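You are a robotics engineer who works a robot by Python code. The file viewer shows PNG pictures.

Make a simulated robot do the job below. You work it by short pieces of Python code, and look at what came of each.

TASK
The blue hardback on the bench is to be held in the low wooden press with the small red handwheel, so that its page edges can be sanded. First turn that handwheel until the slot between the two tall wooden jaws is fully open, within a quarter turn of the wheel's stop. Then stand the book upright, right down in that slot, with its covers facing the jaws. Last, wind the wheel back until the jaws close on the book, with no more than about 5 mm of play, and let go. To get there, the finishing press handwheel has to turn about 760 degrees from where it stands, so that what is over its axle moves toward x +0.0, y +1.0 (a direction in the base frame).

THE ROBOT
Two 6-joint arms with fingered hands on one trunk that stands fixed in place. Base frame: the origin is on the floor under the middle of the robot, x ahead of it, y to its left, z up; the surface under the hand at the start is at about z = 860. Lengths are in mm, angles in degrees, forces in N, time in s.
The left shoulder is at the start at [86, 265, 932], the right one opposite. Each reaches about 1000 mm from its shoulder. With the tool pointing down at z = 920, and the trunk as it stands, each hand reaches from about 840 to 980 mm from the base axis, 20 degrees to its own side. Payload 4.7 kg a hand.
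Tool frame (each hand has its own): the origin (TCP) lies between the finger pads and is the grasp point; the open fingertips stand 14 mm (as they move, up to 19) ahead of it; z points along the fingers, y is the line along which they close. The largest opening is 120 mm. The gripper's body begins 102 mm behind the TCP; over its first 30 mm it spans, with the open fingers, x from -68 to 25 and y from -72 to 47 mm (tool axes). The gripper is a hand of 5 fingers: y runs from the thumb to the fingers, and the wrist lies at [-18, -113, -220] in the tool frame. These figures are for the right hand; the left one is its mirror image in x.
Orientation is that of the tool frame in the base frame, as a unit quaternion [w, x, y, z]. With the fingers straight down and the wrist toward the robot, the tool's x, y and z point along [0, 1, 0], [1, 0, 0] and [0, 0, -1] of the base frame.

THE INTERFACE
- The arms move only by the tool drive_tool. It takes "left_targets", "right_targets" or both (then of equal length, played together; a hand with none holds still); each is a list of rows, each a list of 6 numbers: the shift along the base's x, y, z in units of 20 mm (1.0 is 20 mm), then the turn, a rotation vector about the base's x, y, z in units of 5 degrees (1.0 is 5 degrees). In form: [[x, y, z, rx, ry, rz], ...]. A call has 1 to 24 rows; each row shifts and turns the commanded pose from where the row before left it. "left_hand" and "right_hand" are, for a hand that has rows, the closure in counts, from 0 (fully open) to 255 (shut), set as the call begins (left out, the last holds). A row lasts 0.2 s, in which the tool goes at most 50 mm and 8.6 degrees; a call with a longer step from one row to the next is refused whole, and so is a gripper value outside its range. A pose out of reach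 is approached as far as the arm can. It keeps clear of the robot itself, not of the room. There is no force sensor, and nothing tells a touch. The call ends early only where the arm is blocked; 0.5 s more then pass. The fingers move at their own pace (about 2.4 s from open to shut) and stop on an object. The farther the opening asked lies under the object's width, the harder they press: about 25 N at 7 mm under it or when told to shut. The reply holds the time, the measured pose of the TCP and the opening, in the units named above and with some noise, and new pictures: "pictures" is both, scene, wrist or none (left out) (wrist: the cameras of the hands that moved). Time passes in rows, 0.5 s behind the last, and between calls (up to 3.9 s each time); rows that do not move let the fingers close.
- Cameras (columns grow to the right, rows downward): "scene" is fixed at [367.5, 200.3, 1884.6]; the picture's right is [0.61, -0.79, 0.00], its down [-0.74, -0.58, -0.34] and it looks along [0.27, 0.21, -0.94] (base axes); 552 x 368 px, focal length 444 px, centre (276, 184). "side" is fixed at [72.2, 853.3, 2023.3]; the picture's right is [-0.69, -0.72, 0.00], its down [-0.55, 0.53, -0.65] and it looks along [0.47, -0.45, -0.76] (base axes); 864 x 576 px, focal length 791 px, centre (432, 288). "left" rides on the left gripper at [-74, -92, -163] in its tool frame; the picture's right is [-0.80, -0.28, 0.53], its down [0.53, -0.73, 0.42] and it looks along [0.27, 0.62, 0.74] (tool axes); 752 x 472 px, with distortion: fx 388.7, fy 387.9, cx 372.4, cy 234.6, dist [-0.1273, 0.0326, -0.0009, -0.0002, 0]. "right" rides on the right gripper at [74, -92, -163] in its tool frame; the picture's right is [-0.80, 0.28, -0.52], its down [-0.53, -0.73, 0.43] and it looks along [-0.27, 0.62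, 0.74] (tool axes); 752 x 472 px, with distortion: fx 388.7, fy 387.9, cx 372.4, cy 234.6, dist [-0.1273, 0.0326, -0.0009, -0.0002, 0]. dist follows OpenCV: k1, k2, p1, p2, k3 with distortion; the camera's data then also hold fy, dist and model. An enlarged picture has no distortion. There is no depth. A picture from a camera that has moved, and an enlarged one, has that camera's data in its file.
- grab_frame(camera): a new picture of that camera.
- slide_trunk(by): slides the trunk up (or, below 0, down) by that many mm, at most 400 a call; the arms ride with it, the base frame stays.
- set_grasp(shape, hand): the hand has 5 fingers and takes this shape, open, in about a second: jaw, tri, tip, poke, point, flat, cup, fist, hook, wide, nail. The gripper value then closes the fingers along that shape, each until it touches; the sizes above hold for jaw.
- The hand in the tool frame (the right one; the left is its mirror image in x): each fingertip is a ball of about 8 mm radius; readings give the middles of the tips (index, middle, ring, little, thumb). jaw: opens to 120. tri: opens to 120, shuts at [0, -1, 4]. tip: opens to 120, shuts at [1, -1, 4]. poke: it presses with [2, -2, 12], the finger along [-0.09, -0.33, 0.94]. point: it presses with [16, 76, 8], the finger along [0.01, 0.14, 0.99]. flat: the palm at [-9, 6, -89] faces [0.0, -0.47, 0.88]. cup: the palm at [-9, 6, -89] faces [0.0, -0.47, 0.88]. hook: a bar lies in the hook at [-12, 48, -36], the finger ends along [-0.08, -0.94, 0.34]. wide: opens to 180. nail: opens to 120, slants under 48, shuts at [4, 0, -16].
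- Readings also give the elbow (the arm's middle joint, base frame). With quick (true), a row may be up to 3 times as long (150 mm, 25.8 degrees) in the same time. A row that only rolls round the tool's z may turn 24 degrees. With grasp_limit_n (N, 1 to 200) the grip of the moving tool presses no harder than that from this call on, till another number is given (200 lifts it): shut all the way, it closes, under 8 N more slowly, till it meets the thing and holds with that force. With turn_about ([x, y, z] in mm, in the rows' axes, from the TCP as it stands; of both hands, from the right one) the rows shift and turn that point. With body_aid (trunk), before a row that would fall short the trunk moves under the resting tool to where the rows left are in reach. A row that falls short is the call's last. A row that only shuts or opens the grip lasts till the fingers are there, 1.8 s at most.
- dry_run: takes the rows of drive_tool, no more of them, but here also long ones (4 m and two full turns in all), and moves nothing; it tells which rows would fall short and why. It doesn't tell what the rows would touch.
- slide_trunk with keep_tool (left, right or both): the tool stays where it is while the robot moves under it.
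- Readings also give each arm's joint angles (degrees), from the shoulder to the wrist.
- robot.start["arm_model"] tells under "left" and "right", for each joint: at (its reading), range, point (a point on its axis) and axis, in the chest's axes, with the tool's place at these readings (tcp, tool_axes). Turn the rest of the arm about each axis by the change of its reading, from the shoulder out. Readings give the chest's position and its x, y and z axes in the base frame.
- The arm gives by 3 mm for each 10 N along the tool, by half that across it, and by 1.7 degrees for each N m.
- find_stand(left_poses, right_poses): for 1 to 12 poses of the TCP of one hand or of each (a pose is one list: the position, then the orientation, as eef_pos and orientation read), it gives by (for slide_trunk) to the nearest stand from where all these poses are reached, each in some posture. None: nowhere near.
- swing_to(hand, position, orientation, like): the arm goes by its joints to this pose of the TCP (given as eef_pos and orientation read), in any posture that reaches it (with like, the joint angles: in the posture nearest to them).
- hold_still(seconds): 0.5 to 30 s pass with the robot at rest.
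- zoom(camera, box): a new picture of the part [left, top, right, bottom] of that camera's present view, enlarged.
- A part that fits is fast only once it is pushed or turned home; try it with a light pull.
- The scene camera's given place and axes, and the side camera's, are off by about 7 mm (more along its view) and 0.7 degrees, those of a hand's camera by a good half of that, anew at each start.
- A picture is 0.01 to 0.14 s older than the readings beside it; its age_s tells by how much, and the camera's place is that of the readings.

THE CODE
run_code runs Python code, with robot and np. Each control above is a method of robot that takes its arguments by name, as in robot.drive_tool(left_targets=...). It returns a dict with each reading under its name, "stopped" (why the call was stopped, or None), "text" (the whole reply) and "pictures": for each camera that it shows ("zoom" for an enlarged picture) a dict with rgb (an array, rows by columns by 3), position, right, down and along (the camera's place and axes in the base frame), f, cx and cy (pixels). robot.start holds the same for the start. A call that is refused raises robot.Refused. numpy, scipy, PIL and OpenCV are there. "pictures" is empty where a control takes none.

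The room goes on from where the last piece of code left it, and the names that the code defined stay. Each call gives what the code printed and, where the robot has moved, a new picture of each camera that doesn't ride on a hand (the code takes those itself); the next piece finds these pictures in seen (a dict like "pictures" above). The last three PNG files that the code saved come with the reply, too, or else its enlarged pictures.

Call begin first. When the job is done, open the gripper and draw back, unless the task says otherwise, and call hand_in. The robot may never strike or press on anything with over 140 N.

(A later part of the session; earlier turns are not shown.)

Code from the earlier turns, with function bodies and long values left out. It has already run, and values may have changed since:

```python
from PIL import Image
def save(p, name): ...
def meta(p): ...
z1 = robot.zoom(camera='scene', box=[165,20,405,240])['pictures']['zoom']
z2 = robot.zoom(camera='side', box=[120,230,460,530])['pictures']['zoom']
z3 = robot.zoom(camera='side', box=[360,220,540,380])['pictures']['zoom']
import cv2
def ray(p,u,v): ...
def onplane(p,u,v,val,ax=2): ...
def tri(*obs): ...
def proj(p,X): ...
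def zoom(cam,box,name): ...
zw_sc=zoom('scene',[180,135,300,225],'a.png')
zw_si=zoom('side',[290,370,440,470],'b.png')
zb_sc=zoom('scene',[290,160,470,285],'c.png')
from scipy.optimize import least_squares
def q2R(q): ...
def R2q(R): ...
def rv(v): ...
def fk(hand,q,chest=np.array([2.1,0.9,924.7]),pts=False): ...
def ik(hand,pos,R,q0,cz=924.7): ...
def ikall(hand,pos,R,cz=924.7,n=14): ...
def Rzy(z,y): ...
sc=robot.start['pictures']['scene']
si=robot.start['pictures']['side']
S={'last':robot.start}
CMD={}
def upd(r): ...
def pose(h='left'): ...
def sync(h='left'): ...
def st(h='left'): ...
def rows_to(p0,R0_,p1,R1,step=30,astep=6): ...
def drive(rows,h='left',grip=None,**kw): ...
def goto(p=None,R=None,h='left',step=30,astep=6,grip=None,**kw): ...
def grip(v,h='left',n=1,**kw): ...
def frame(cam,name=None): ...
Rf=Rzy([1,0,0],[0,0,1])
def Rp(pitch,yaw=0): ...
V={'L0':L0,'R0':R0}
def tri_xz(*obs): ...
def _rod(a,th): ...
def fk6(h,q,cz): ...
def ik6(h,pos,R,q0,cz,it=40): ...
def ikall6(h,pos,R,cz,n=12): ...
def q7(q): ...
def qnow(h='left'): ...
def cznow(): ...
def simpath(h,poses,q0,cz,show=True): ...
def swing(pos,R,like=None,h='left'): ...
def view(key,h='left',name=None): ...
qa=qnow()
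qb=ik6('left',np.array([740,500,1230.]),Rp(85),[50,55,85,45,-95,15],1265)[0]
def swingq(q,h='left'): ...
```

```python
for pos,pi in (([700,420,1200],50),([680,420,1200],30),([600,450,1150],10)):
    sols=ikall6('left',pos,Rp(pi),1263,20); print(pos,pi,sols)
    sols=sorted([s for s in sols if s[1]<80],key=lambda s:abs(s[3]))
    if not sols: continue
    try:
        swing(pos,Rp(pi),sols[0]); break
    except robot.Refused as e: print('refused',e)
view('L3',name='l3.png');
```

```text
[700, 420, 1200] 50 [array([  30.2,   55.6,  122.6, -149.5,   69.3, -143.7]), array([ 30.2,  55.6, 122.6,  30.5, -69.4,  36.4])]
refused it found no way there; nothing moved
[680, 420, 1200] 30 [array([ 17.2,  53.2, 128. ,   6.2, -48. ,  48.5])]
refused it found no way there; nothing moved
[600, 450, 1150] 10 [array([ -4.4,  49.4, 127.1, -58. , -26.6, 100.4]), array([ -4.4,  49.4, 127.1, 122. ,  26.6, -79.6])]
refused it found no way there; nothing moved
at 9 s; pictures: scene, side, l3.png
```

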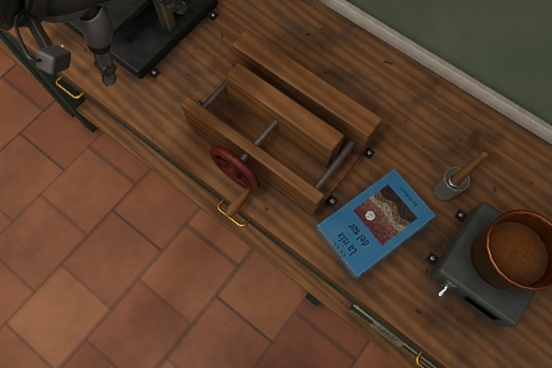

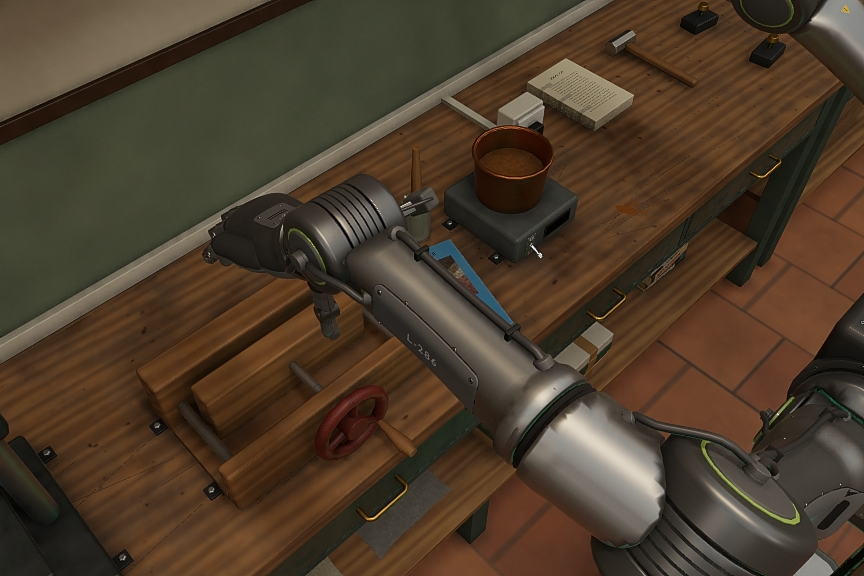

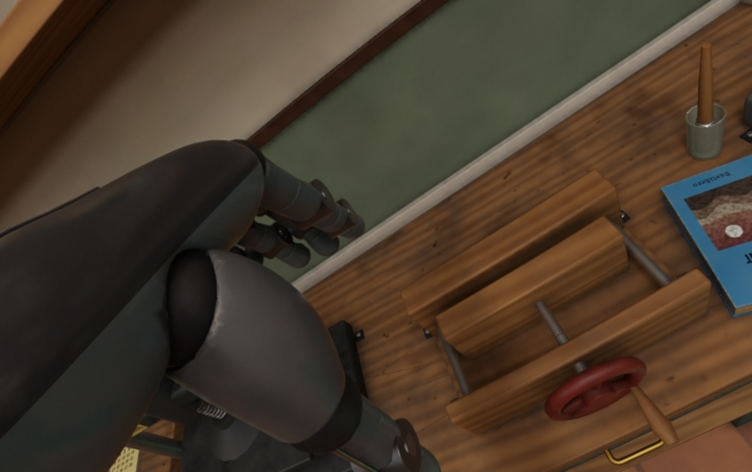

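```python
def jdev(qa,qb,h='left',cz=None):
    cz=cz or cznow(); pa=fk6(h,qa,cz)[0]; pb=fk6(h,qb,cz)[0]; d=pb-pa; md=0; sink=0; P=[]
    for s in np.linspace(0,1,21):
        p=fk6(h,qa+(qb-qa)*s,cz)[0]; t=np.clip((p-pa)@d/max(d@d,1e-6),0,1); md=max(md,np.linalg.norm(p-pa-t*d)); sink=max(sink,min(pa[2],pb[2])-p[2]); P.append(p)
    return round(md),round(sink),np.array(P).min(0),np.array(P).max(0)
qc=qnow()
for q in ([30.2,55.6,122.6,30.5,-69.4,36.4],[17.2,53.2,128,6.2,-48,48.5],[-4.4,49.4,127.1,122,26.6,-79.6],[51.4,88.3,93.8,84.4,-94.7,16.6],[-26.7,39.4,110.4,42.9,46.6,-6.8]):
    print(q,jdev(qc,np.array(q)))
print(jdev(qa,qb), jdev(qa,qa+(qb-qa)*.55), jdev(qa,qc))
for s in np.linspace(0,1,11):
    q=qc+(np.array([51.4,88.3,93.8,84.4,-94.7,16.6])-qc)*s; p,R,P,A=fk6('left',q,1265); J=np.r_[np.cross(A,p-P).T,300*A.T]
    print(round(s,1),q,p,R[:,2].round(2).tolist(),'wrist',P[4],'det %.2f'%(np.linalg.det(J)/1e15))
print(robot.find_stand(left_poses=[[540,502,940]+R2q(Rf),[540,562,940]+R2q(Rf)])['text'])
```

```text
[30.2, 55.6, 122.6, 30.5, -69.4, 36.4] (125, 28, array([ 556. ,  420.2, 1171.6]), array([ 699.9,  600.7, 1388.1]))
[17.2, 53.2, 128, 6.2, -48, 48.5] (144, 50, array([ 561. ,  419.9, 1151.2]), array([ 680.8,  612.5, 1388.1]))
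[-4.4, 49.4, 127.1, 122, 26.6, -79.6] (48, 0, array([ 561. ,  448.5, 1151. ]), array([ 629.5,  576.2, 1388.1]))
[51.4, 88.3, 93.8, 84.4, -94.7, 16.6] (44, 9, array([ 529.5,  576.2, 1371.3]), array([ 566.6,  605.7, 1388.1]))
[-26.7, 39.4, 110.4, 42.9, 46.6, -6.8] (172, 2, array([450.8, 503. , 996.9]), array([ 626. ,  644.2, 1388.1]))
(97, 0, array([ 343.2,  473.9, 1228.5]), array([ 740. ,  580.6, 1498.2])) (28, 0, array([ 343.2,  473.9, 1380.5]), array([ 566.3,  580.6, 1498.2])) (25, 0, array([ 343.2,  473.9, 1388.1]), array([ 561. ,  576.2, 1498.2]))
0.0 [  4.3 131.1  91.5 130.2 -47.4   1.6] [ 561.   576.2 1389.6] [0.15, -0.0, -0.99] wrist [ 415.2  597.2 1589.7] det -0.44
0.1 [  9.  126.8  91.7 125.6 -52.1   3.1] [ 548.4  585.1 1389. ] [0.15, -0.01, -0.99] wrist [ 403.8  609.  1589.7] det -0.38
0.2 [ 13.7 122.5  92.  121.  -56.9   4.6] [ 538.9  592.7 1386.8] [0.15, -0.02, -0.99] wrist [ 395.4  618.8 1587.9] det -0.30
0.3 [ 18.4 118.3  92.2 116.5 -61.6   6.1] [ 532.7  598.8 1383.5] [0.14, -0.02, -0.99] wrist [ 390.1  626.3 1585.1] det -0.21
0.4 [ 23.1 114.   92.4 111.9 -66.3   7.6] [ 529.8  603.1 1379.9] [0.14, -0.03, -0.99] wrist [ 387.8  631.4 1581.8] det -0.10
0.5 [ 27.9 109.7  92.7 107.3 -71.    9.1] [ 530.1  605.4 1376.5] [0.14, -0.03, -0.99] wrist [ 388.4  633.8 1578.6] det 0.01
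0.6 [ 32.6 105.4  92.9 102.7 -75.8  10.6] [ 533.2  605.4 1374. ] [0.14, -0.02, -0.99] wrist [ 391.6  633.5 1576.2] det 0.13
0.7 [ 37.3 101.1  93.1  98.1 -80.5  12.1] [ 539.   603.1 1372.8] [0.14, -0.02, -0.99] wrist [ 397.1  630.1 1575. ] det 0.26
0.8 [ 42.   96.9  93.3  93.6 -85.2  13.6] [ 546.8  598.2 1373.5] [0.14, -0.02, -0.99] wrist [ 404.3  623.7 1575.4] det 0.38
0.9 [ 46.7  92.6  93.6  89.  -90.   15.1] [ 556.2  590.7 1376.5] [0.14, -0.01, -0.99] wrist [ 412.7  614.2 1577.9] det 0.50
1.0 [ 51.4  88.3  93.8  84.4 -94.7  16.6] [ 566.6  580.3 1382. ] [0.15, -0.0, -0.99] wrist [ 421.8  601.5 1582.8] det 0.62
by: 0.0
at 9 s; pictures: scene, side
```

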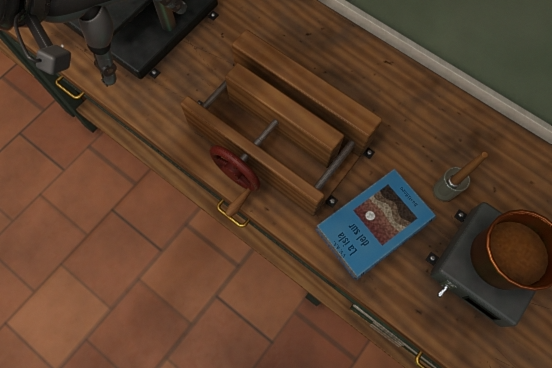

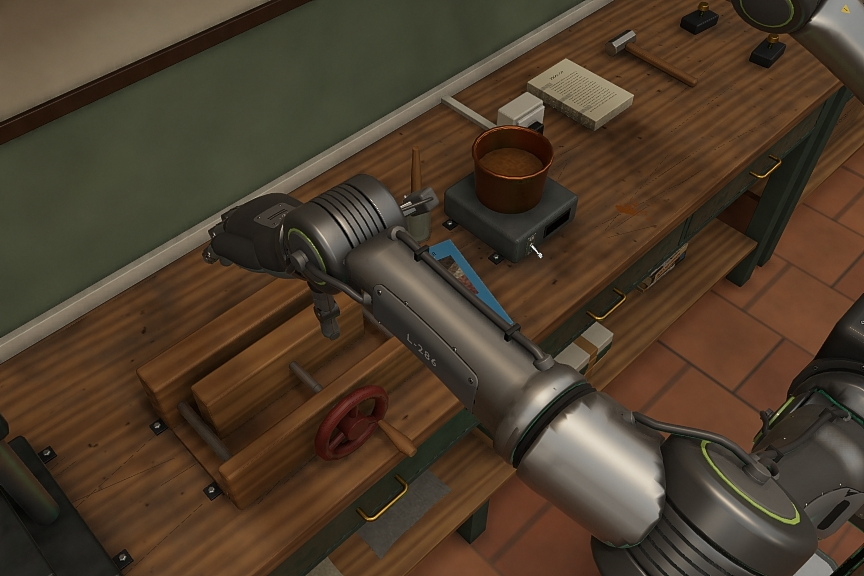

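```python
for q in ([51.4,88.3,93.8,84.4,-94.7,16.6],[35,85,95,84,-70,16],[30,75,100,70,-60,16]):
    try:
        swingq(q); 
        if qnow()[1]<100: break
    except robot.Refused as e: print('refused',q,e)
```

```text
t=9.5 left p=[ 566.3  580.5 1380. ] z=[0.148, -0.009, -0.989] y=[0.989, -0.019, 0.148] gap=119.9 q=[  4.4 131.1  91.6 130.1 -47.4   1.7] chest=1263.5 err=[-0.3  0.2 -0.5] rerr=[-0.2  0.1  0. ]
t=13.5 left p=[ 639.1  574.1 1282.5] z=[0.271, -0.125, -0.954] y=[0.96, -0.035, 0.277] gap=119.9 q=[ 34.9  86.2  96.3  84.5 -69.8  17.1] chest=1265.3 err=[-0.3 -1.  -0.4] rerr=[-0.1  0.5 -0.1]
at 14 s; pictures: scene, side
```

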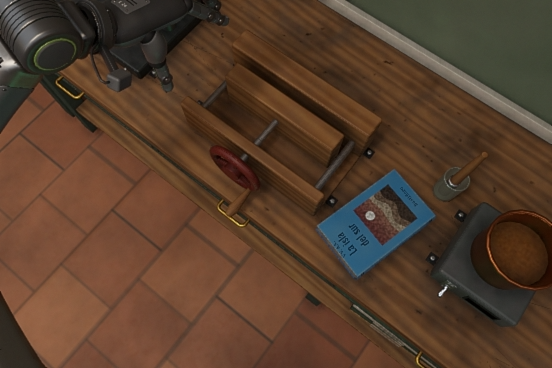

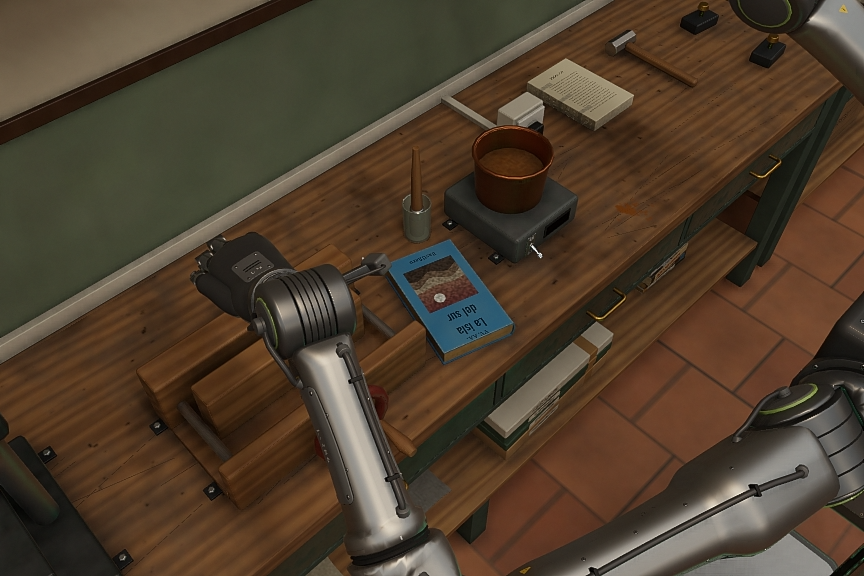

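```python
del V['L3']
view('L3',name='l3.png')
def dry(poses,h='left',step=30,astep=6):
    p,R=CMD[h]; rows=[]
    for p1,R1 in poses:
        rows+=rows_to(p,R,p1,R1,step,astep); p,R=np.array(p1,float),R1
    if len(rows)>24:
        p,R=CMD[h]; rows=[]
        for p1,R1 in poses:
            rows+=rows_to(p,R,p1,R1,2000,170); p,R=np.array(p1,float),R1
    t=robot.dry_run(**{h+'_targets':rows})['text']; print(t.split('\n')[0]); return t.startswith('every row')
dry([([800,502,1230],Rp(90))])
dry([([800,502,1230],Rp(90)),([800,502,1060],Rp(90))])
dry([([740,500,1230],Rp(85))])
dry([([700,420,1200],Rp(50))])
dry([([760,560,1170],Rp(95,-20))])
dry([([620,600,1130],Rp(70,-30))])
```

```text
every row is in reach
every row is in reach
every row is in reach
every row is in reach
every row is in reach
every row is in reach
at 14 s; pictures: scene, side, l3.png
```

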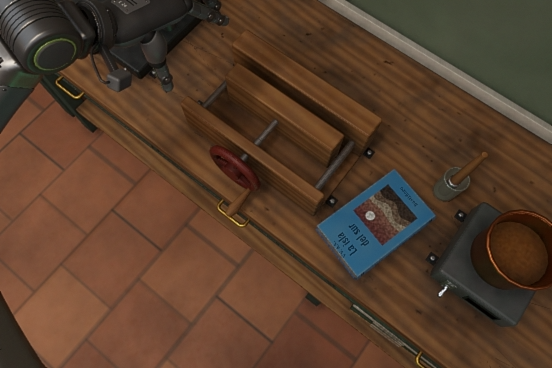

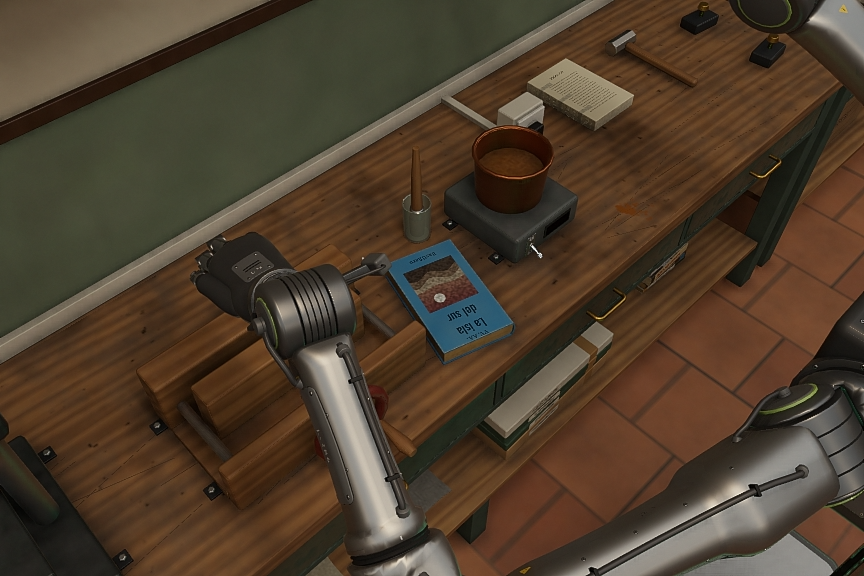

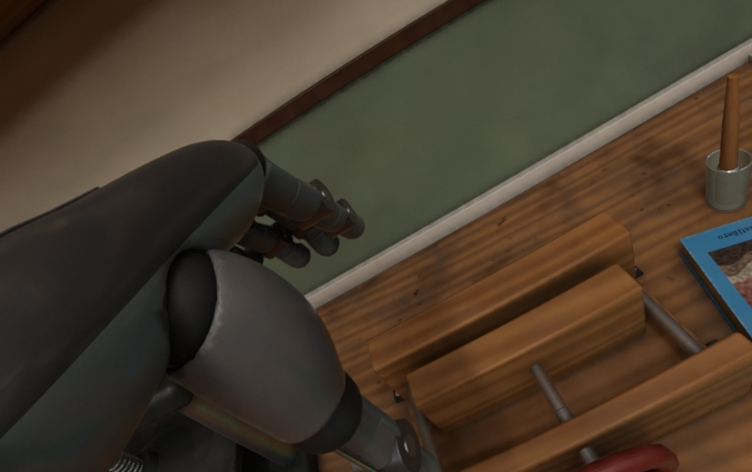

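```python
for key,pos,R in (('L4',[760,560,1170],Rp(100,-20)),('L5',[680,620,1120],Rp(95,-55)),('L6',[600,600,1120],Rp(85,-30))):
    if dry([(pos,R)]):
        goto(pos,R); st(); view(key,name=key+'.png')
```

```text
every row is in reach
t=15.4 left p=[ 758.3  560.6 1168.3] z=[-0.166, 0.057, -0.985] y=[0.924, -0.339, -0.175] gap=119.9 q=[  64.8   51.4   54.8   50.6 -103.3  -25. ] chest=1265.4 err=[-1.7  0.6 -1.7] rerr=[-0.2  0.2 -0.1]
every row is in reach
t=17.2 left p=[ 680.   620.  1119.6] z=[-0.046, 0.067, -0.997] y=[0.567, -0.819, -0.082] gap=119.9 q=[  55.    60.1   52.1   75.2 -106.8  -61.3] chest=1265.4 err=[ 0.   0.  -0.4] rerr=[-0.3 -0.2 -0.3]
every row is in reach
t=19.4 left p=[ 600.9  600.4 1120.2] z=[0.073, -0.046, -0.996] y=[0.863, -0.499, 0.086] gap=119.9 q=[ 22.6  80.3  89.   97.9 -72.5 -23.6] chest=1265.2 err=[0.9 0.4 0.2] rerr=[-0.1  0.2 -0. ]
at 19 s; pictures: scene, side, L4.png, L5.png, L6.png
```

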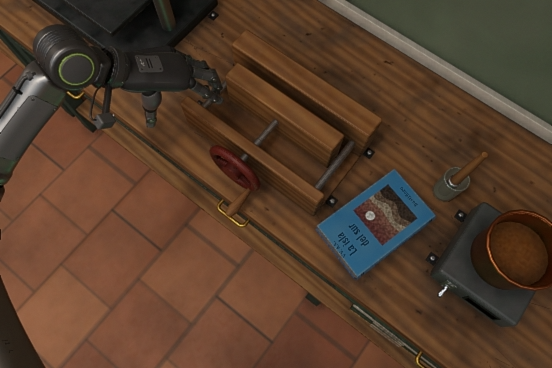

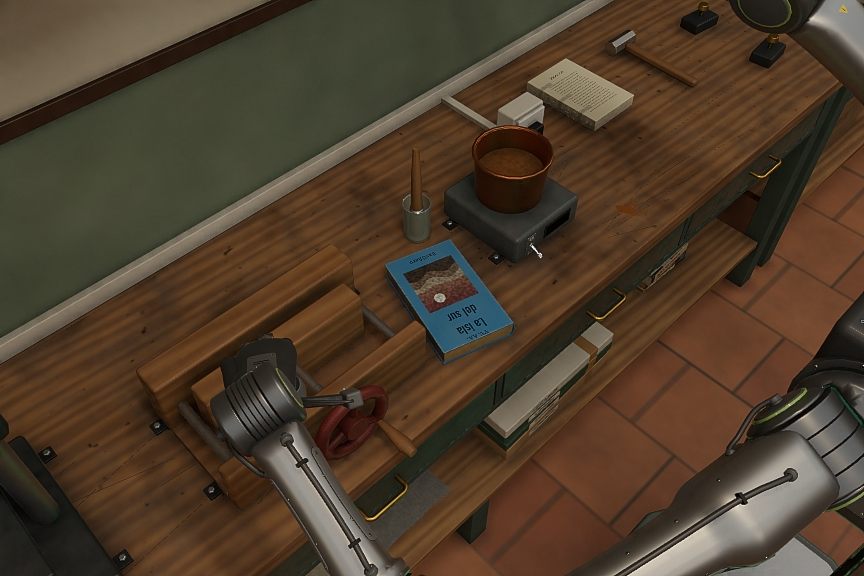

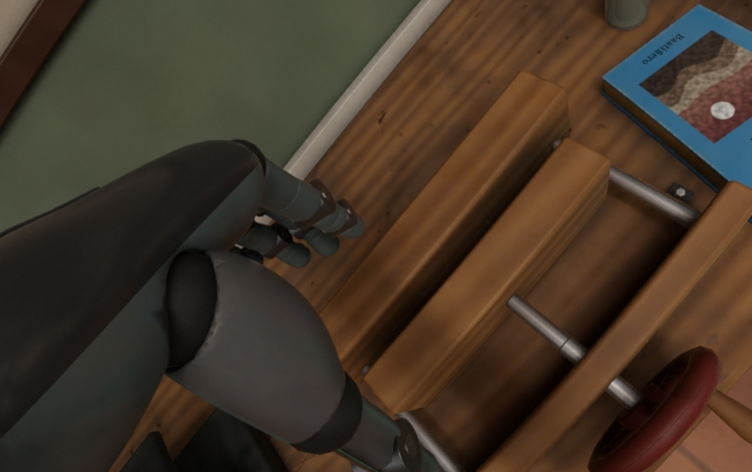

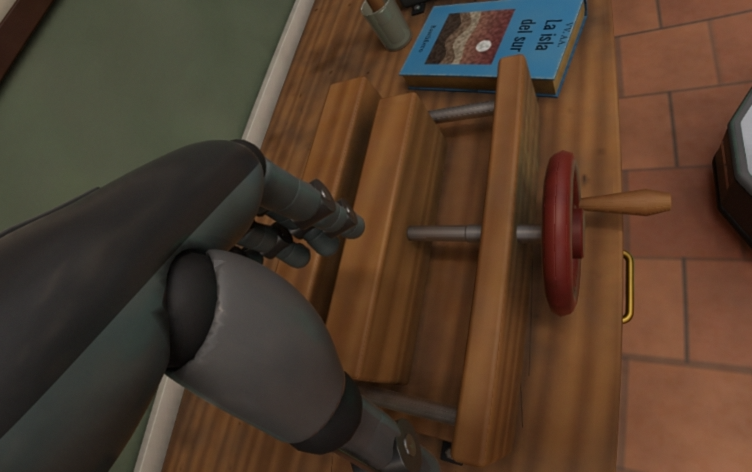

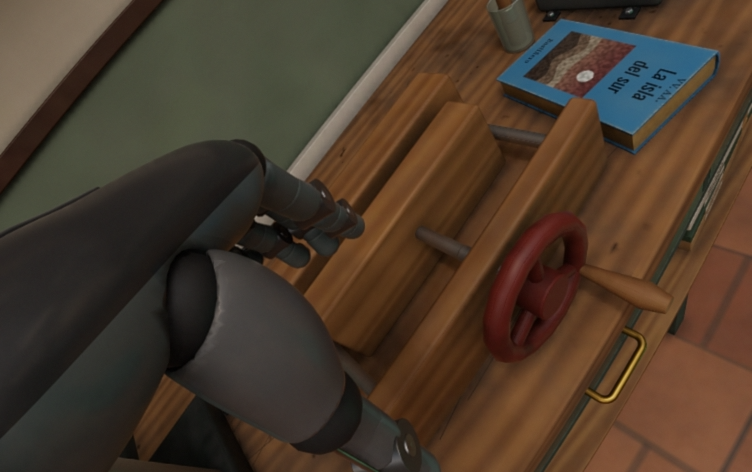

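```python
for k,p in (('sc',sc),('z1',z1),('zb_sc',zb_sc),('zw_sc',zw_sc)): p['cam']='scene'; V[k]=p
for k,p in (('si',si),('z2',z2),('z3',z3),('zw_si',zw_si)): p['cam']='side'; V[k]=p
def ortho(p,z,x0,x1,y0,y1,s=1.0):
    xs=np.arange(x1,x0,-s); ys=np.arange(y1,y0,-s); X,Y=np.meshgrid(xs,ys,indexing='ij')
    P=np.stack([X.ravel(),Y.ravel(),np.full(X.size,z)],1)
    c=(P-np.array(p['position']))@np.array([p['right'],p['down'],p['along']]).T
    x=c[:,0]/c[:,2]; y=c[:,1]/c[:,2]; bad=(c[:,2]<10)|(x*x+y*y>2.5)
    if p.get('dist') is not None:
        k1,k2,p1,p2,_=p['dist']; r2=x*x+y*y; f=1+k1*r2+k2*r2*r2
        x,y=x*f+2*p1*x*y+p2*(r2+2*x*x), y*f+p1*(r2+2*y*y)+2*p2*x*y
    u=x*p['f']+p['cx']; v=y*p.get('fy',p['f'])+p['cy']; u[bad]=-10
    return cv2.remap(np.asarray(p['rgb']).astype(np.uint8),(u-.5).reshape(X.shape).astype(np.float32),(v-.5).reshape(X.shape).astype(np.float32),cv2.INTER_CUBIC)
keys=['z3','zb_sc','L0','L1','L2','L4','L5','L6','R0','R1']
ims=[ortho(V[k],890,570,880,60,310) for k in keys]
Image.fromarray(np.vstack([np.hstack(ims[:5]),np.hstack(ims[5:])])).save('o.png')
```

```text
at 19 s; pictures: o.png
```

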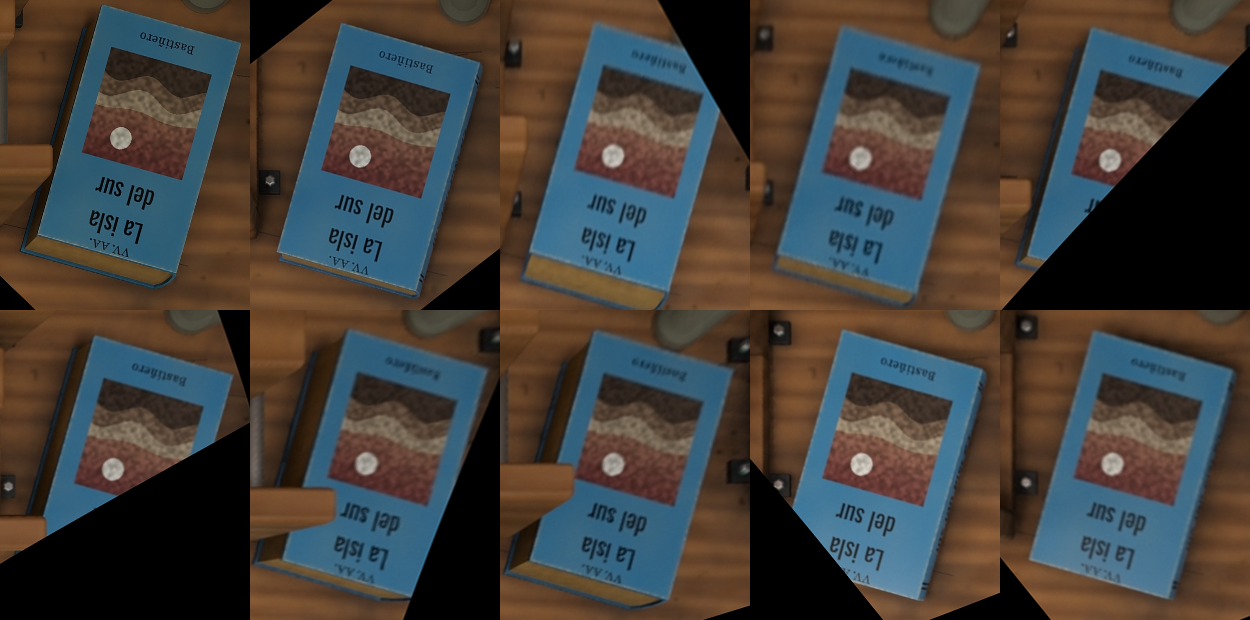

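```python
HANDMASK={}
m=np.full((472,752),255,np.uint8); cv2.fillPoly(m,[np.array([(0,225),(100,180),(235,130),(275,150),(335,178),(375,215),(370,245),(315,275),(345,330),(368,385),(420,415),(450,472),(0,472)])],0)
HANDMASK['left']=m; HANDMASK['right']=m[:,::-1].copy()
m2=HANDMASK['right']; cv2.fillPoly(m2,[np.array([(752,215),(520,122),(470,135),(365,205),(372,250),(430,275),(380,375),(295,440),(295,472),(752,472)])],0)
def omask(p,*a):
    q=dict(p); q['rgb']=HANDMASK.get(p['cam']) if p['rgb'].shape[:2]==(472,752) and p.get('dist') is not None else np.full(p['rgb'].shape[:2],255,np.uint8)
    return ortho(q,*a)>250
def hp(im):
    g=cv2.cvtColor(im,cv2.COLOR_RGB2GRAY).astype(np.float32); g=np.log(g+10); return cv2.GaussianBlur(g,(0,0),1.2)-cv2.GaussianBlur(g,(0,0),7)
def match(refk,keys,z,box,pts,hw=16,sr=24,thr=0.7):
    x0,x1,y0,y1=box; O={k:hp(ortho(V[k],z,*box)) for k in set(keys+[refk])}; M={k:omask(V[k],z,*box) for k in O}; tracks=[]
    for (x,y) in pts:
        i,j=int(round(x1-x)),int(round(y1-y))
        if min(i,j)<hw+sr or i+hw+sr>=O[refk].shape[0] or j+hw+sr>=O[refk].shape[1]: continue
        if not M[refk][i-hw:i+hw+1,j-hw:j+hw+1].all(): continue
        T=O[refk][i-hw:i+hw+1,j-hw:j+hw+1]; tr={}
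        for k in O:
            r=cv2.matchTemplate(O[k][i-hw-sr:i+hw+sr+1,j-hw-sr:j+hw+sr+1],T,cv2.TM_CCOEFF_NORMED); a,b=np.unravel_index(r.argmax(),r.shape)
            if r[a,b]<thr or min(a,b)<1 or max(a,b)>2*sr-1: continue
            ii,jj=i+a-sr,j+b-sr
            if not M[k][ii-hw:ii+hw+1,jj-hw:jj+hw+1].all(): continue
            da=.5*(r[a-1,b]-r[a+1,b])/(r[a-1,b]-2*r[a,b]+r[a+1,b]); db=.5*(r[a,b-1]-r[a,b+1])/(r[a,b-1]-2*r[a,b]+r[a,b+1])
            tr[k]=proj(V[k],[x1-ii-da,y1-jj-db,z])[0]
        if len(tr)>=3: tracks.append(tr)
    return tracks
cover=[(726,199),(818,195),(808,165),(690,210),(680,180),(655,215),(648,190),(803,210),(785,120),(690,145),(717,232),(770,175)]
TR=match('zb_sc',keys+['L3'],890,(520,930,20,350),cover,thr=0.75)
print([len(t) for t in TR])
box=(520,1130,-150,900)
ims=[ortho(V[k],860,*box,1.5) for k in ['si','sc','L1','L2','L4','L6']]
Image.fromarray(np.vstack([np.hstack(ims[:2]),np.hstack(ims[2:4]),np.hstack(ims[4:])])).save('o.png')
```

```text
[9, 11, 11, 8, 8, 8, 8, 11, 8, 8, 10, 10]
at 19 s; pictures: o.png
```

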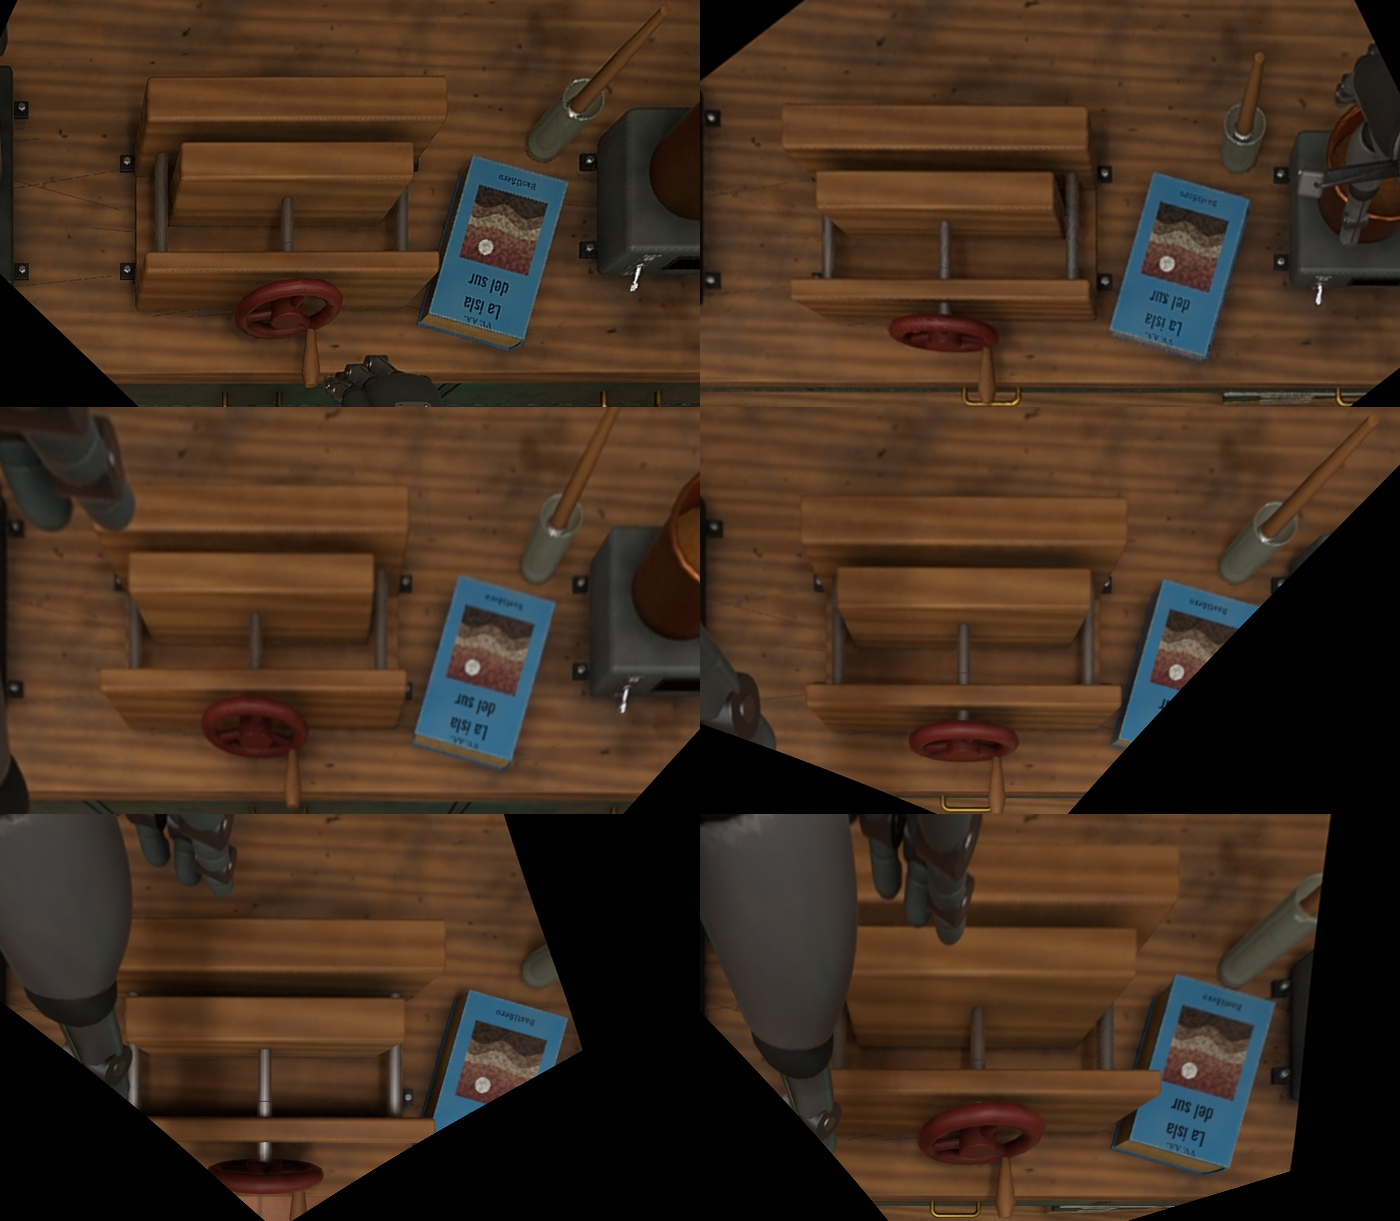

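```python
allk=['z2','z1','si','sc','L0','L1','L2','L3','L4','L5','L6','R0','R1']
bpts=[(1130-1.5*v,900-1.5*u) for u,v in [(262,15),(349,15),(440,31),(470,90),(330,40),(100,75),(72,240),(340,322),(455,185),(630,345),(60,130),(200,40),(150,360),(580,60),(500,40)]]
TB=match('si',allk,860,(480,1200,-200,950),bpts,hw=18,sr=22,thr=0.68)
print([len(t) for t in TB])
man=[{'L0':(388,208),'L6':(557,297),'zw_sc':(237,160),'zw_si':(397,340)},
     {'L0':(453,246),'L5':(670,202),'L6':(668,303),'zw_si':(712,479)},
     {'L2':(540,302),'L3':(536,367),'L4':(513,301),'L5':(410,233),'L6':(421,233),'z1':(260,171),'z2':(437,260)}]
CAMS=['left','right','scene','side']
def corr(p,par):
    c=par[CAMS.index(p['cam'])]; B=np.array([p['right'],p['down'],p['along']],float).T
    u,s,vt=np.linalg.svd(B); B=u@vt
    q=dict(p); q['position']=np.array(p['position'])+B@c[:3]; B2=B@rv(c[3:]); q['right'],q['down'],q['along']=B2.T; return q
def pproj(p,X):
    c=(np.atleast_2d(X)-p['position'])@np.array([p['right'],p['down'],p['along']]).T; x=c[:,0]/c[:,2]; y=c[:,1]/c[:,2]
    if p.get('dist') is not None:
        k1,k2,p1,p2,_=p['dist']; r2=x*x+y*y; f=1+k1*r2+k2*r2*r2
        x,y=x*f+2*p1*x*y+p2*(r2+2*x*x), y*f+p1*(r2+2*y*y)+2*p2*x*y
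    return np.stack([x*p['f']+p['cx'],y*p.get('fy',p['f'])+p['cy']],1)
def BA(tracks,groups):
    ks=sorted({k for t in tracks for k in t}); X0=np.array([tri(*[(V[k],*uv) for k,uv in t.items()])[0] for t in tracks])
    obs={k:([i for i,t in enumerate(tracks) if k in t],np.array([t[k] for t in tracks if k in t],float)) for k in ks}
    hk=[k for k in ks if V[k]['cam'] in('left','right')]
    def f(x):
        par=x[:24].reshape(4,6); pv=x[24:24+6*len(hk)].reshape(-1,6); X=x[24+6*len(hk):].reshape(-1,3); r=[]
        for k in ks:
            pk=par.copy()
            if k in hk: pk[CAMS.index(V[k]['cam'])]+=pv[hk.index(k)]
            p=corr(V[k],pk); idx,uv=obs[k]; sig=0.6*max(1,p['f']/900)
            r.append(((pproj(p,X[idx])-uv)/sig).ravel())
        r.append((par/np.array([[3,3,3,.3,.3,.3]]*2+[[6,6,10,.5,.5,.5]]*2)).ravel())
        r.append((pv/np.array([.5,.5,.5,.12,.12,.12])).ravel())
        for g in groups: r.append((X[g,2]-X[g,2].mean())/0.3)
        return np.concatenate(r)
    s=least_squares(f,np.r_[np.zeros(24+6*len(hk)),X0.ravel()],loss='soft_l1',f_scale=1.5,x_scale='jac',max_nfev=40)
    print('rms',np.sqrt(np.mean(s.fun**2)),np.median(np.abs(s.fun)))
    return s.x[:24].reshape(4,6),dict(zip(hk,s.x[24:24+6*len(hk)].reshape(-1,6))),s.x[24+6*len(hk):].reshape(-1,3)
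PAR,PV,X=BA(TR+TB+man,[list(range(len(TR))),list(range(len(TR),len(TR)+len(TB)))])
print(np.round(PAR,2).tolist()); print(X)
```

```text
[6, 9, 8, 7, 8, 4, 5, 3, 6, 3, 5, 8, 4, 6, 6]
rms 2.3672633166549337 0.17729456803863966
[[-1.05, -4.08, 1.01, 0.22, 0.21, -0.26], [0.22, 0.03, -0.01, -0.02, -0.03, -0.04], [-0.21, -2.97, 3.04, -0.18, 0.3, -0.08], [3.79, 2.09, -2.14, -0.21, 0.17, 0.11]]
[[ 725.7  195.3  899.8]
 [ 816.5  191.1  899.9]
 [ 806.8  161.8  899.8]
 [ 690.1  206.2  899.8]
 [ 680.3  176.5  899.8]
 [ 655.5  211.1  899.8]
 [ 648.5  186.4  899.8]
 [ 801.8  206.   899.8]
 [ 784.3  117.1  899.8]
 [ 690.3  141.9  899.8]
 [ 716.8  228.   899.8]
 [ 769.3  171.5  899.8]
 [1090.   508.2  865.7]
 [1089.3  378.   865.8]
 [1064.7  243.4  865.7]
 [ 976.6  199.   865.6]
 [1051.8  406.6  865.7]
 [1002.2  748.4  865.6]
 [ 756.7  791.6  865.7]
 [ 630.4  390.2  865.7]
 [ 837.5  223.4  865.8]
 [ 596.5  -39.5  865.7]
 [ 920.2  809.2  865.7]
 [1052.4  600.1  865.7]
 [ 577.9  676.3  865.7]
 [1020.6   34.7  865.5]
 [1050.2  154.8  865.6]
 [ 593.   499.6  949.9]
 [ 522.   452.6  908.1]
 [ 760.4  499.7  949.3]]
at 19 s; pictures: none, as the robot has not moved
```

```python
hub=np.array([593,499.6,947.]); rad=62
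def circ(th,x=545,c=None,r=None):
    c=hub if c is None else c; r=rad if r is None else r
    return np.array([x,c[1]+r*np.sin(np.radians(th)),c[2]+r*np.cos(np.radians(th))])
for pi in (0,10,20):
    print('pitch',pi)
    q0=ik6('left',circ(0),Rp(pi),[-13,31,92,29,47,3],1265)[0]
    simpath('left',[(circ(t),Rp(pi)) for t in range(0,361,45)],q0,1265)
zf=robot.zoom(camera='left',box=[240,160,480,472])['pictures']['zoom']; zf['cam']='left'
print(meta(zf))
p,R=pose(); tips=np.array(S['last']['left_fingertips']); print(tips)
im=np.asarray(zf['rgb']).astype(np.uint8).copy()
for par,col in ((PAR*0,(255,0,0)),(PAR,(0,255,0))):
    c=corr(zf,par)
    for t in tips:
        W=p+R@t; uv=pproj(c,W)[0]; rr=8*c['f']/np.linalg.norm(W-c['position'])
        cv2.circle(im,(int(uv[0]),int(uv[1])),int(rr),col,1)
Image.fromarray(im).resize((im.shape[1]*2,im.shape[0]*2),Image.LANCZOS).save('o.png')
```

```text
pitch 0
[ 545.  500. 1009.] [-14.  37. 105.  43.  39.  -7.] e=0.0 dq=0
[545. 543. 991.] [-14.  40.  97.  41.  45.  -1.] e=0.0 dq=8
[545. 562. 947.] [-12.  38.  87.  33.  51.   7.] e=0.1 dq=10
[545. 543. 903.] [-10.  33.  81.  27.  54.  10.] e=0.0 dq=7
[545. 500. 885.] [-10.  28.  83.  22.  54.   8.] e=0.0 dq=5
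[545. 456. 903.] [-12.  24.  90.  21.  48.   5.] e=0.0 dq=8
[545. 438. 947.] [-13.  25. 100.  25.  40.  -0.] e=0.0 dq=10
[545. 456. 991.] [-14.  30. 106.  35.  36.  -6.] e=0.1 dq=10
[ 545.  500. 1009.] [-14.  37. 105.  43.  39.  -7.] e=0.1 dq=8
pitch 10
[ 545.  500. 1009.] [-17.  42. 112.  59.  28. -21.] e=0.2 dq=0
[545. 543. 991.] [-17.  45. 104.  53.  33.  -9.] e=0.1 dq=11
[545. 562. 947.] [-16.  42.  96.  41.  38.   1.] e=0.1 dq=12
[545. 543. 903.] [-14.  37.  90.  32.  40.   6.] e=0.1 dq=9
[545. 500. 885.] [-14.  31.  92.  26.  39.   5.] e=0.0 dq=6
[545. 456. 903.] [-15.  27.  99.  26.  33.   0.] e=0.0 dq=7
[545. 438. 947.] [-16.  27. 108.  35.  26.  -8.] e=0.1 dq=9
[545. 456. 991.] [-16.  34. 114.  52.  24. -21.] e=0.0 dq=17
[ 545.  500. 1009.] [-17.  42. 112.  59.  28. -21.] e=0.1 dq=8
pitch 20
[ 545.  500. 1009.] [-19.  48. 118.  90.  21. -46.] e=0.0 dq=0
[545. 543. 991.] [-19.  51. 111.  74.  24. -26.] e=0.2 dq=20
[545. 562. 947.] [-18.  47. 103.  55.  26.  -9.] e=0.1 dq=19
[545. 543. 903.] [-17.  41.  98.  41.  27.  -1.] e=0.0 dq=14
[545. 500. 885.] [-17.  34. 100.  36.  24.  -2.] e=0.0 dq=7
[545. 456. 903.] [-17.  30. 107.  41.  18. -11.] e=0.0 dq=9
[545. 438. 947.] [-17.  31. 116.  65.  14. -36.] e=0.0 dq=25
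[545. 456. 991.] [-17.  39. 120.  91.  16. -56.] e=0.2 dq=26
[ 545.  500. 1009.] [-19.  48. 118.  90.  21. -46.] e=0.0 dq=10
{'position': [472.2, 589.4, 1276.5], 'right': [-0.6044, -0.581, -0.5451], 'down': [-0.3348, 0.8061, -0.4879], 'along': [0.7229, -0.1124, -0.6818], 'f': 555.6, 'cx': 395.1, 'cy': 108.7, 'age_s': 0.021, 'cam': 'left'}
[[ -7.6  67.4   3.8]
 [ 12.9  67.9   4.9]
 [ 32.8  69.   -0.3]
 [ 51.2  67.6 -22.1]
 [  0.  -68.3   3.2]]
at 19 s; pictures: o.png
```

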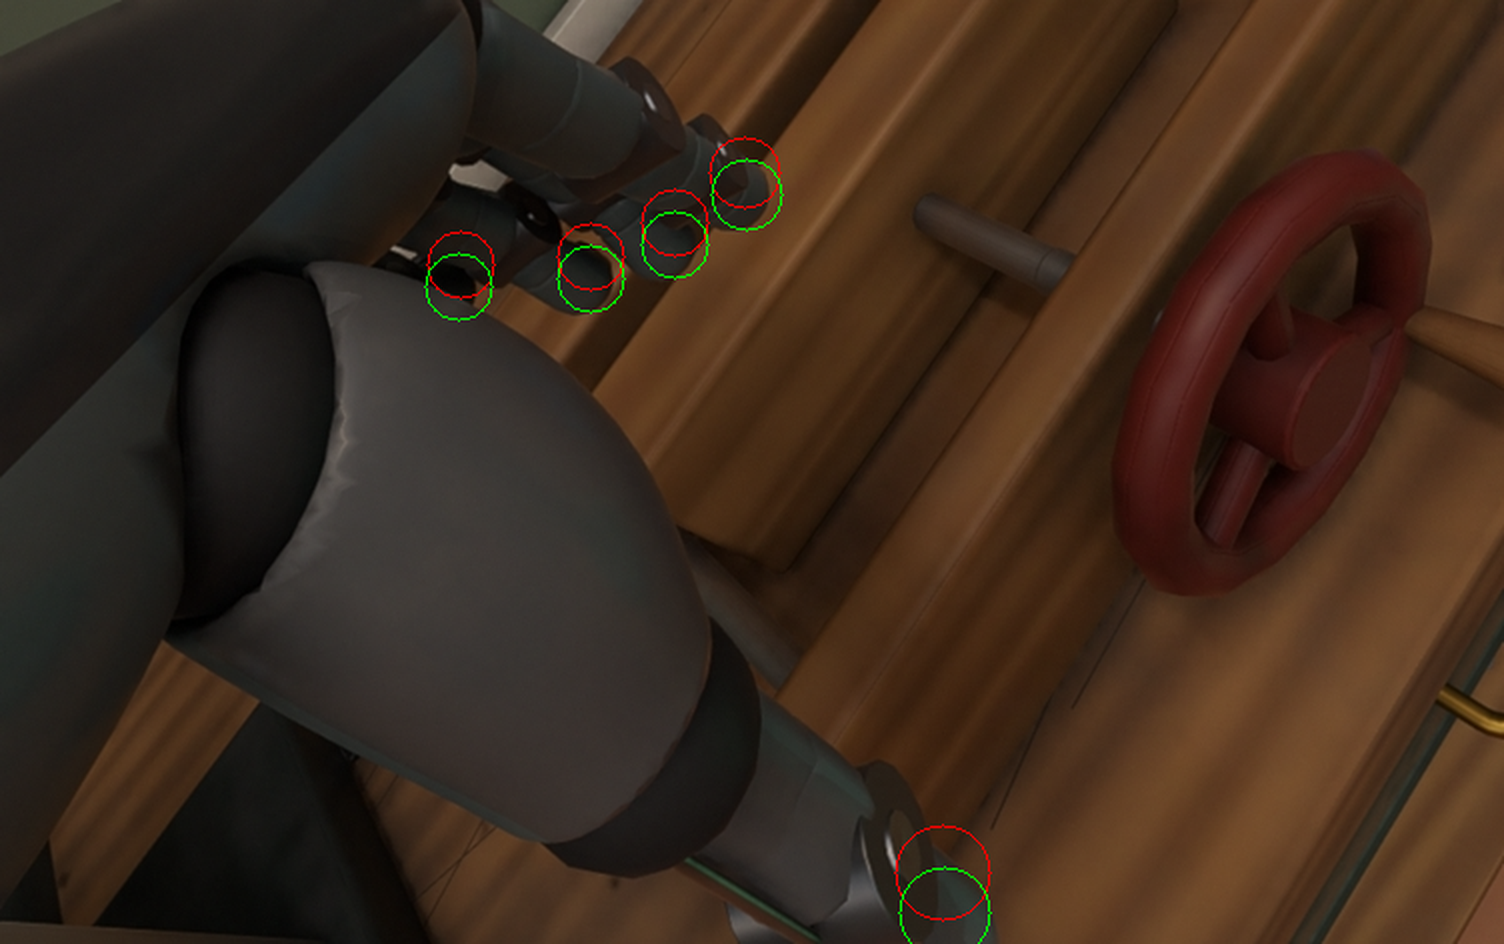

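```python
def C(k):
    p=V[k] if isinstance(k,str) else k; par=PAR.copy()
    if isinstance(k,str) and k in PV: par[CAMS.index(p['cam'])]+=PV[k]
    return corr(p,par)
def T3(*obs): return tri(*[(C(k),u,v) for k,u,v in obs])
def crop(k,box,s,lines=None,dots=None):
    p=C(k); im=np.asarray(p['rgb']).astype(np.uint8)[box[1]:box[3],box[0]:box[2]]
    im=cv2.resize(im,None,fx=s,fy=s,interpolation=cv2.INTER_CUBIC); im=(255*(im/255.)**0.75).astype(np.uint8)
    for L in (lines or []):
        uv=(pproj(p,np.array(L,float))-box[:2])*s
        cv2.polylines(im,[np.round((uv-.5)*8).astype(np.int32)],False,(0,255,0),1,cv2.LINE_AA,3)
    for d in (dots or []):
        uv=(pproj(p,np.array(d,float))[0]-box[:2])*s; cv2.circle(im,(int(uv[0]),int(uv[1])),2,(0,255,255),-1)
    return im
def ring(c,r,n=48): return [[c[0],c[1]+r*np.sin(a),c[2]+r*np.cos(a)] for a in np.linspace(0,2*np.pi,n)]
def seg(a,b,n=20): return np.linspace(a,b,n).tolist()
def tile(ims,name='o.png',cols=2):
    h=max(i.shape[0] for i in ims); w=max(i.shape[1] for i in ims); rows=-(-len(ims)//cols); o=np.zeros((h*rows,w*cols,3),np.uint8)
    for n,i in enumerate(ims): o[n//cols*h:n//cols*h+i.shape[0],n%cols*w:n%cols*w+i.shape[1]]=i
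    Image.fromarray(o).save(name)
for k,u,v in [('L5',619,100),('L5',621,400),('L4',720,392),('L6',640,320),('L6',560,438),('L2',640,426)]: print(k,onplane(C(k),u,v,865.7))
for u,v in [(580,204),(654,190),(654,216),(670,194),(670,210)]: print(onplane(C('L5'),u,v,452.6,1),onplane(C('L5'),u,v,908,2))
hub=np.array([593,499.6,949.6]); hd=np.array([522,452.6,908.1])
lines=[ring(hub,19),ring(hub+[17,0,0],62),ring(hd,7),ring(hd+[15,0,0],11.5),ring(hd+[80,0,0],5),seg([556,300,865.7],[556,700,865.7]),seg(hub,hub+[167,0,0])]
tile([crop('L5',[500,130,700,330],3.5,lines),crop('L6',[480,190,680,390],3.5,lines),crop('zw_si',[100,0,800,576],1,lines),crop('zw_sc',[100,0,450,350],2,lines)])
```

```text
L5 [558.8 296.  865.7]
L5 [559.3 631.1 865.7]
L4 [566.6 439.1 865.7]
L6 [542.5 462.8 865.7]
L6 [548.8 596.9 865.7]
L2 [561.3 473.1 865.7]
[600.  452.6 908.7] [600.  452.3 908. ]
[536.8 452.6 932.8] [534.1 439.9 908. ]
[531.9 452.6 876.2] [535.3 466.7 908. ]
[523.4 452.6 923.8] [521.1 444.7 908. ]
[519.4 452.6 889.7] [522. 461. 908.]
at 19 s; pictures: o.png
```

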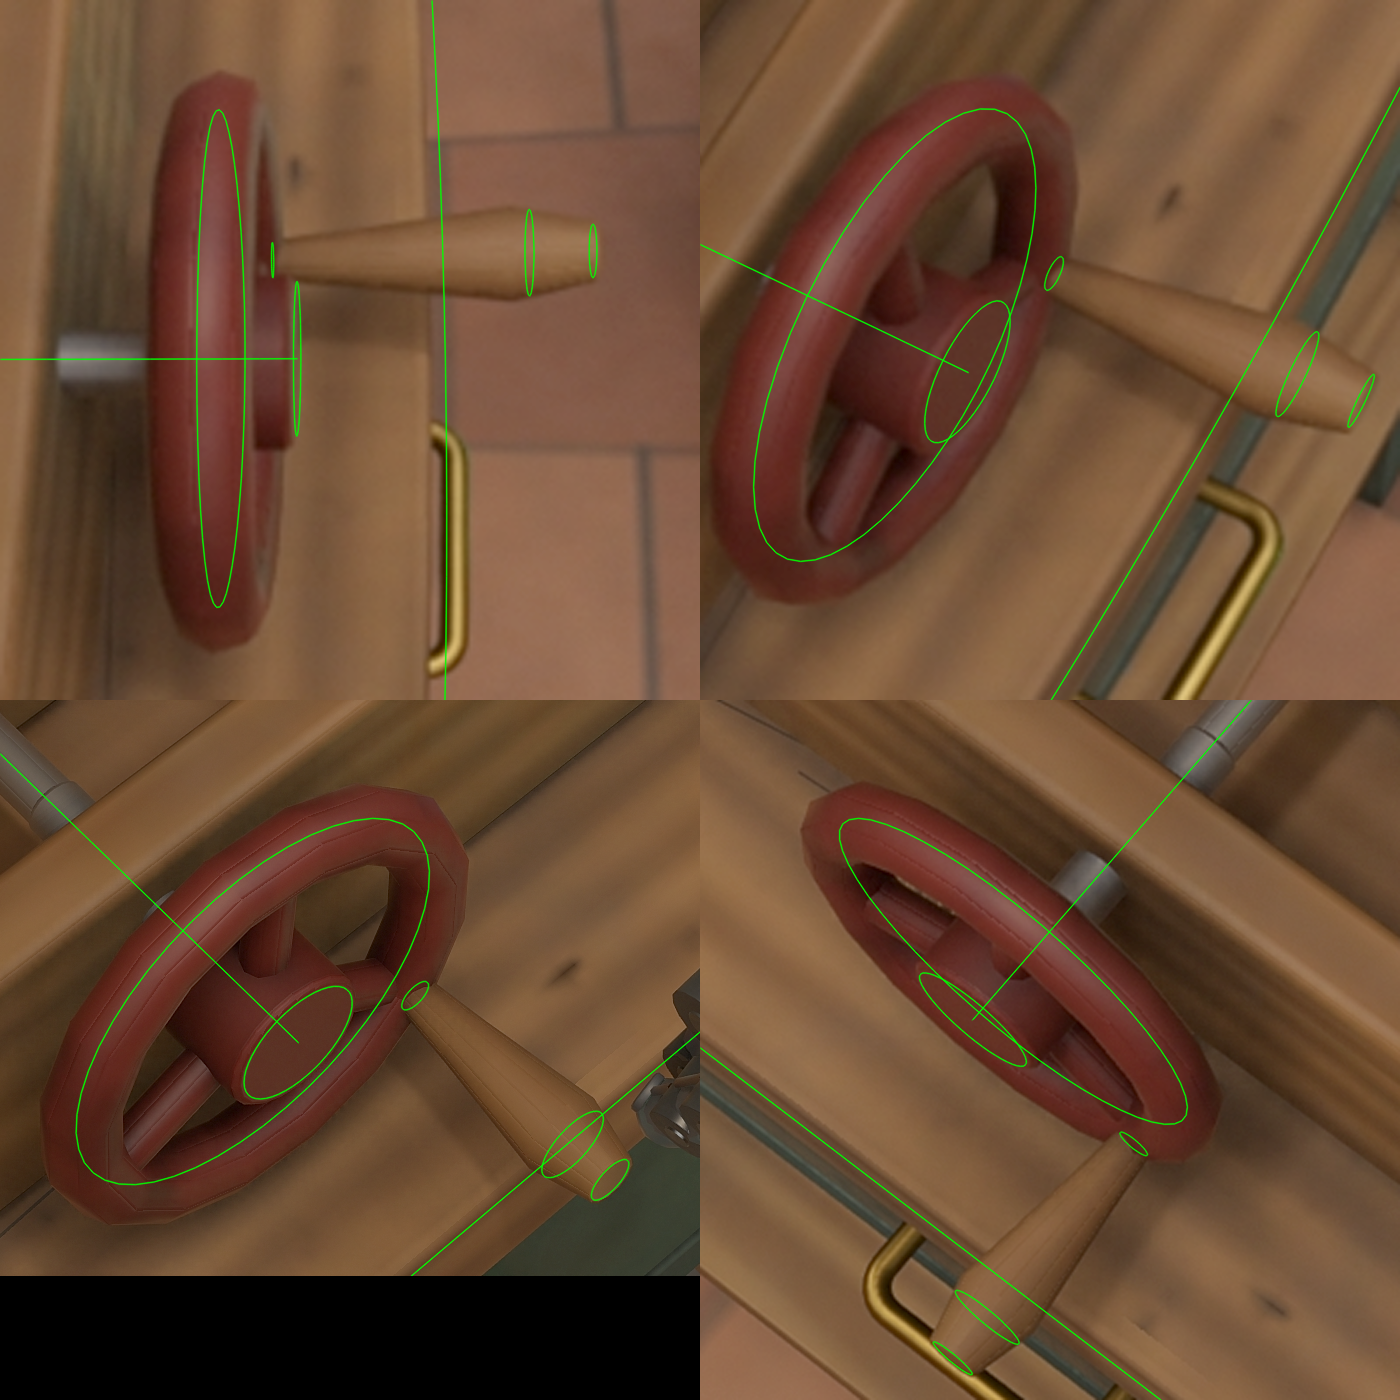

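```python
goto([560,580,1180],Rp(65,-20)); st()
qg=ik6('left',np.array([440,470,1090.]),Rf,[-29,53,124,68,46,-26],1265); print(qg)
qg=qg[0]; print(jdev(qnow(),qg))
for s in np.linspace(0,1,6):
    q=qnow()+(qg-qnow())*s; p,R,P,A=fk6('left',q,1265); print(p,R[:,2].round(2).tolist(),P[2],P[4])
```

```text
t=21.3 left p=[ 579.5  587.5 1156.9] z=[0.278, -0.116, -0.953] y=[0.872, -0.385, 0.301] gap=119.9 q=[ -9.8 108.7  99.4 138.3 -27.8 -38.8] chest=1265.7 err=[ 19.5   7.5 -23.1] rerr=[ 3.1  6.8 -3.7]
(array([-29.8,  46.8, 127.6,  63.6,  41.8, -27.4]), 0.032264579088674104)
(115, 66, array([ 440.,  470., 1025.]), array([ 578.4,  586.1, 1165.3]))
[ 576.2  583.3 1164.6] [0.28, -0.11, -0.95] [  99.7  671.8 1399.1] [ 422.   668.2 1340.1]
[ 577.9  582.6 1084.3] [0.44, -0.11, -0.89] [  76.9  691.8 1309.7] [ 393.5  661.9 1230.7]
[ 568.9  560.8 1036.4] [0.62, -0.12, -0.77] [  42.7  691.  1221.3] [ 354.6  636.  1137.1]
[ 546.2  528.6 1024.7] [0.8, -0.12, -0.58] [  -0.1  669.3 1138.8] [ 309.8  595.  1062.7]
[ 504.8  496.6 1045.9] [0.94, -0.09, -0.32] [ -48.   627.3 1066.7] [ 263.6  544.  1009.3]
[ 440.  470. 1090.] [1.0, 0.0, -0.0] [ -96.7  567.2 1008.4] [219.7 487.9 976.6]
at 21 s; pictures: scene, side
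```

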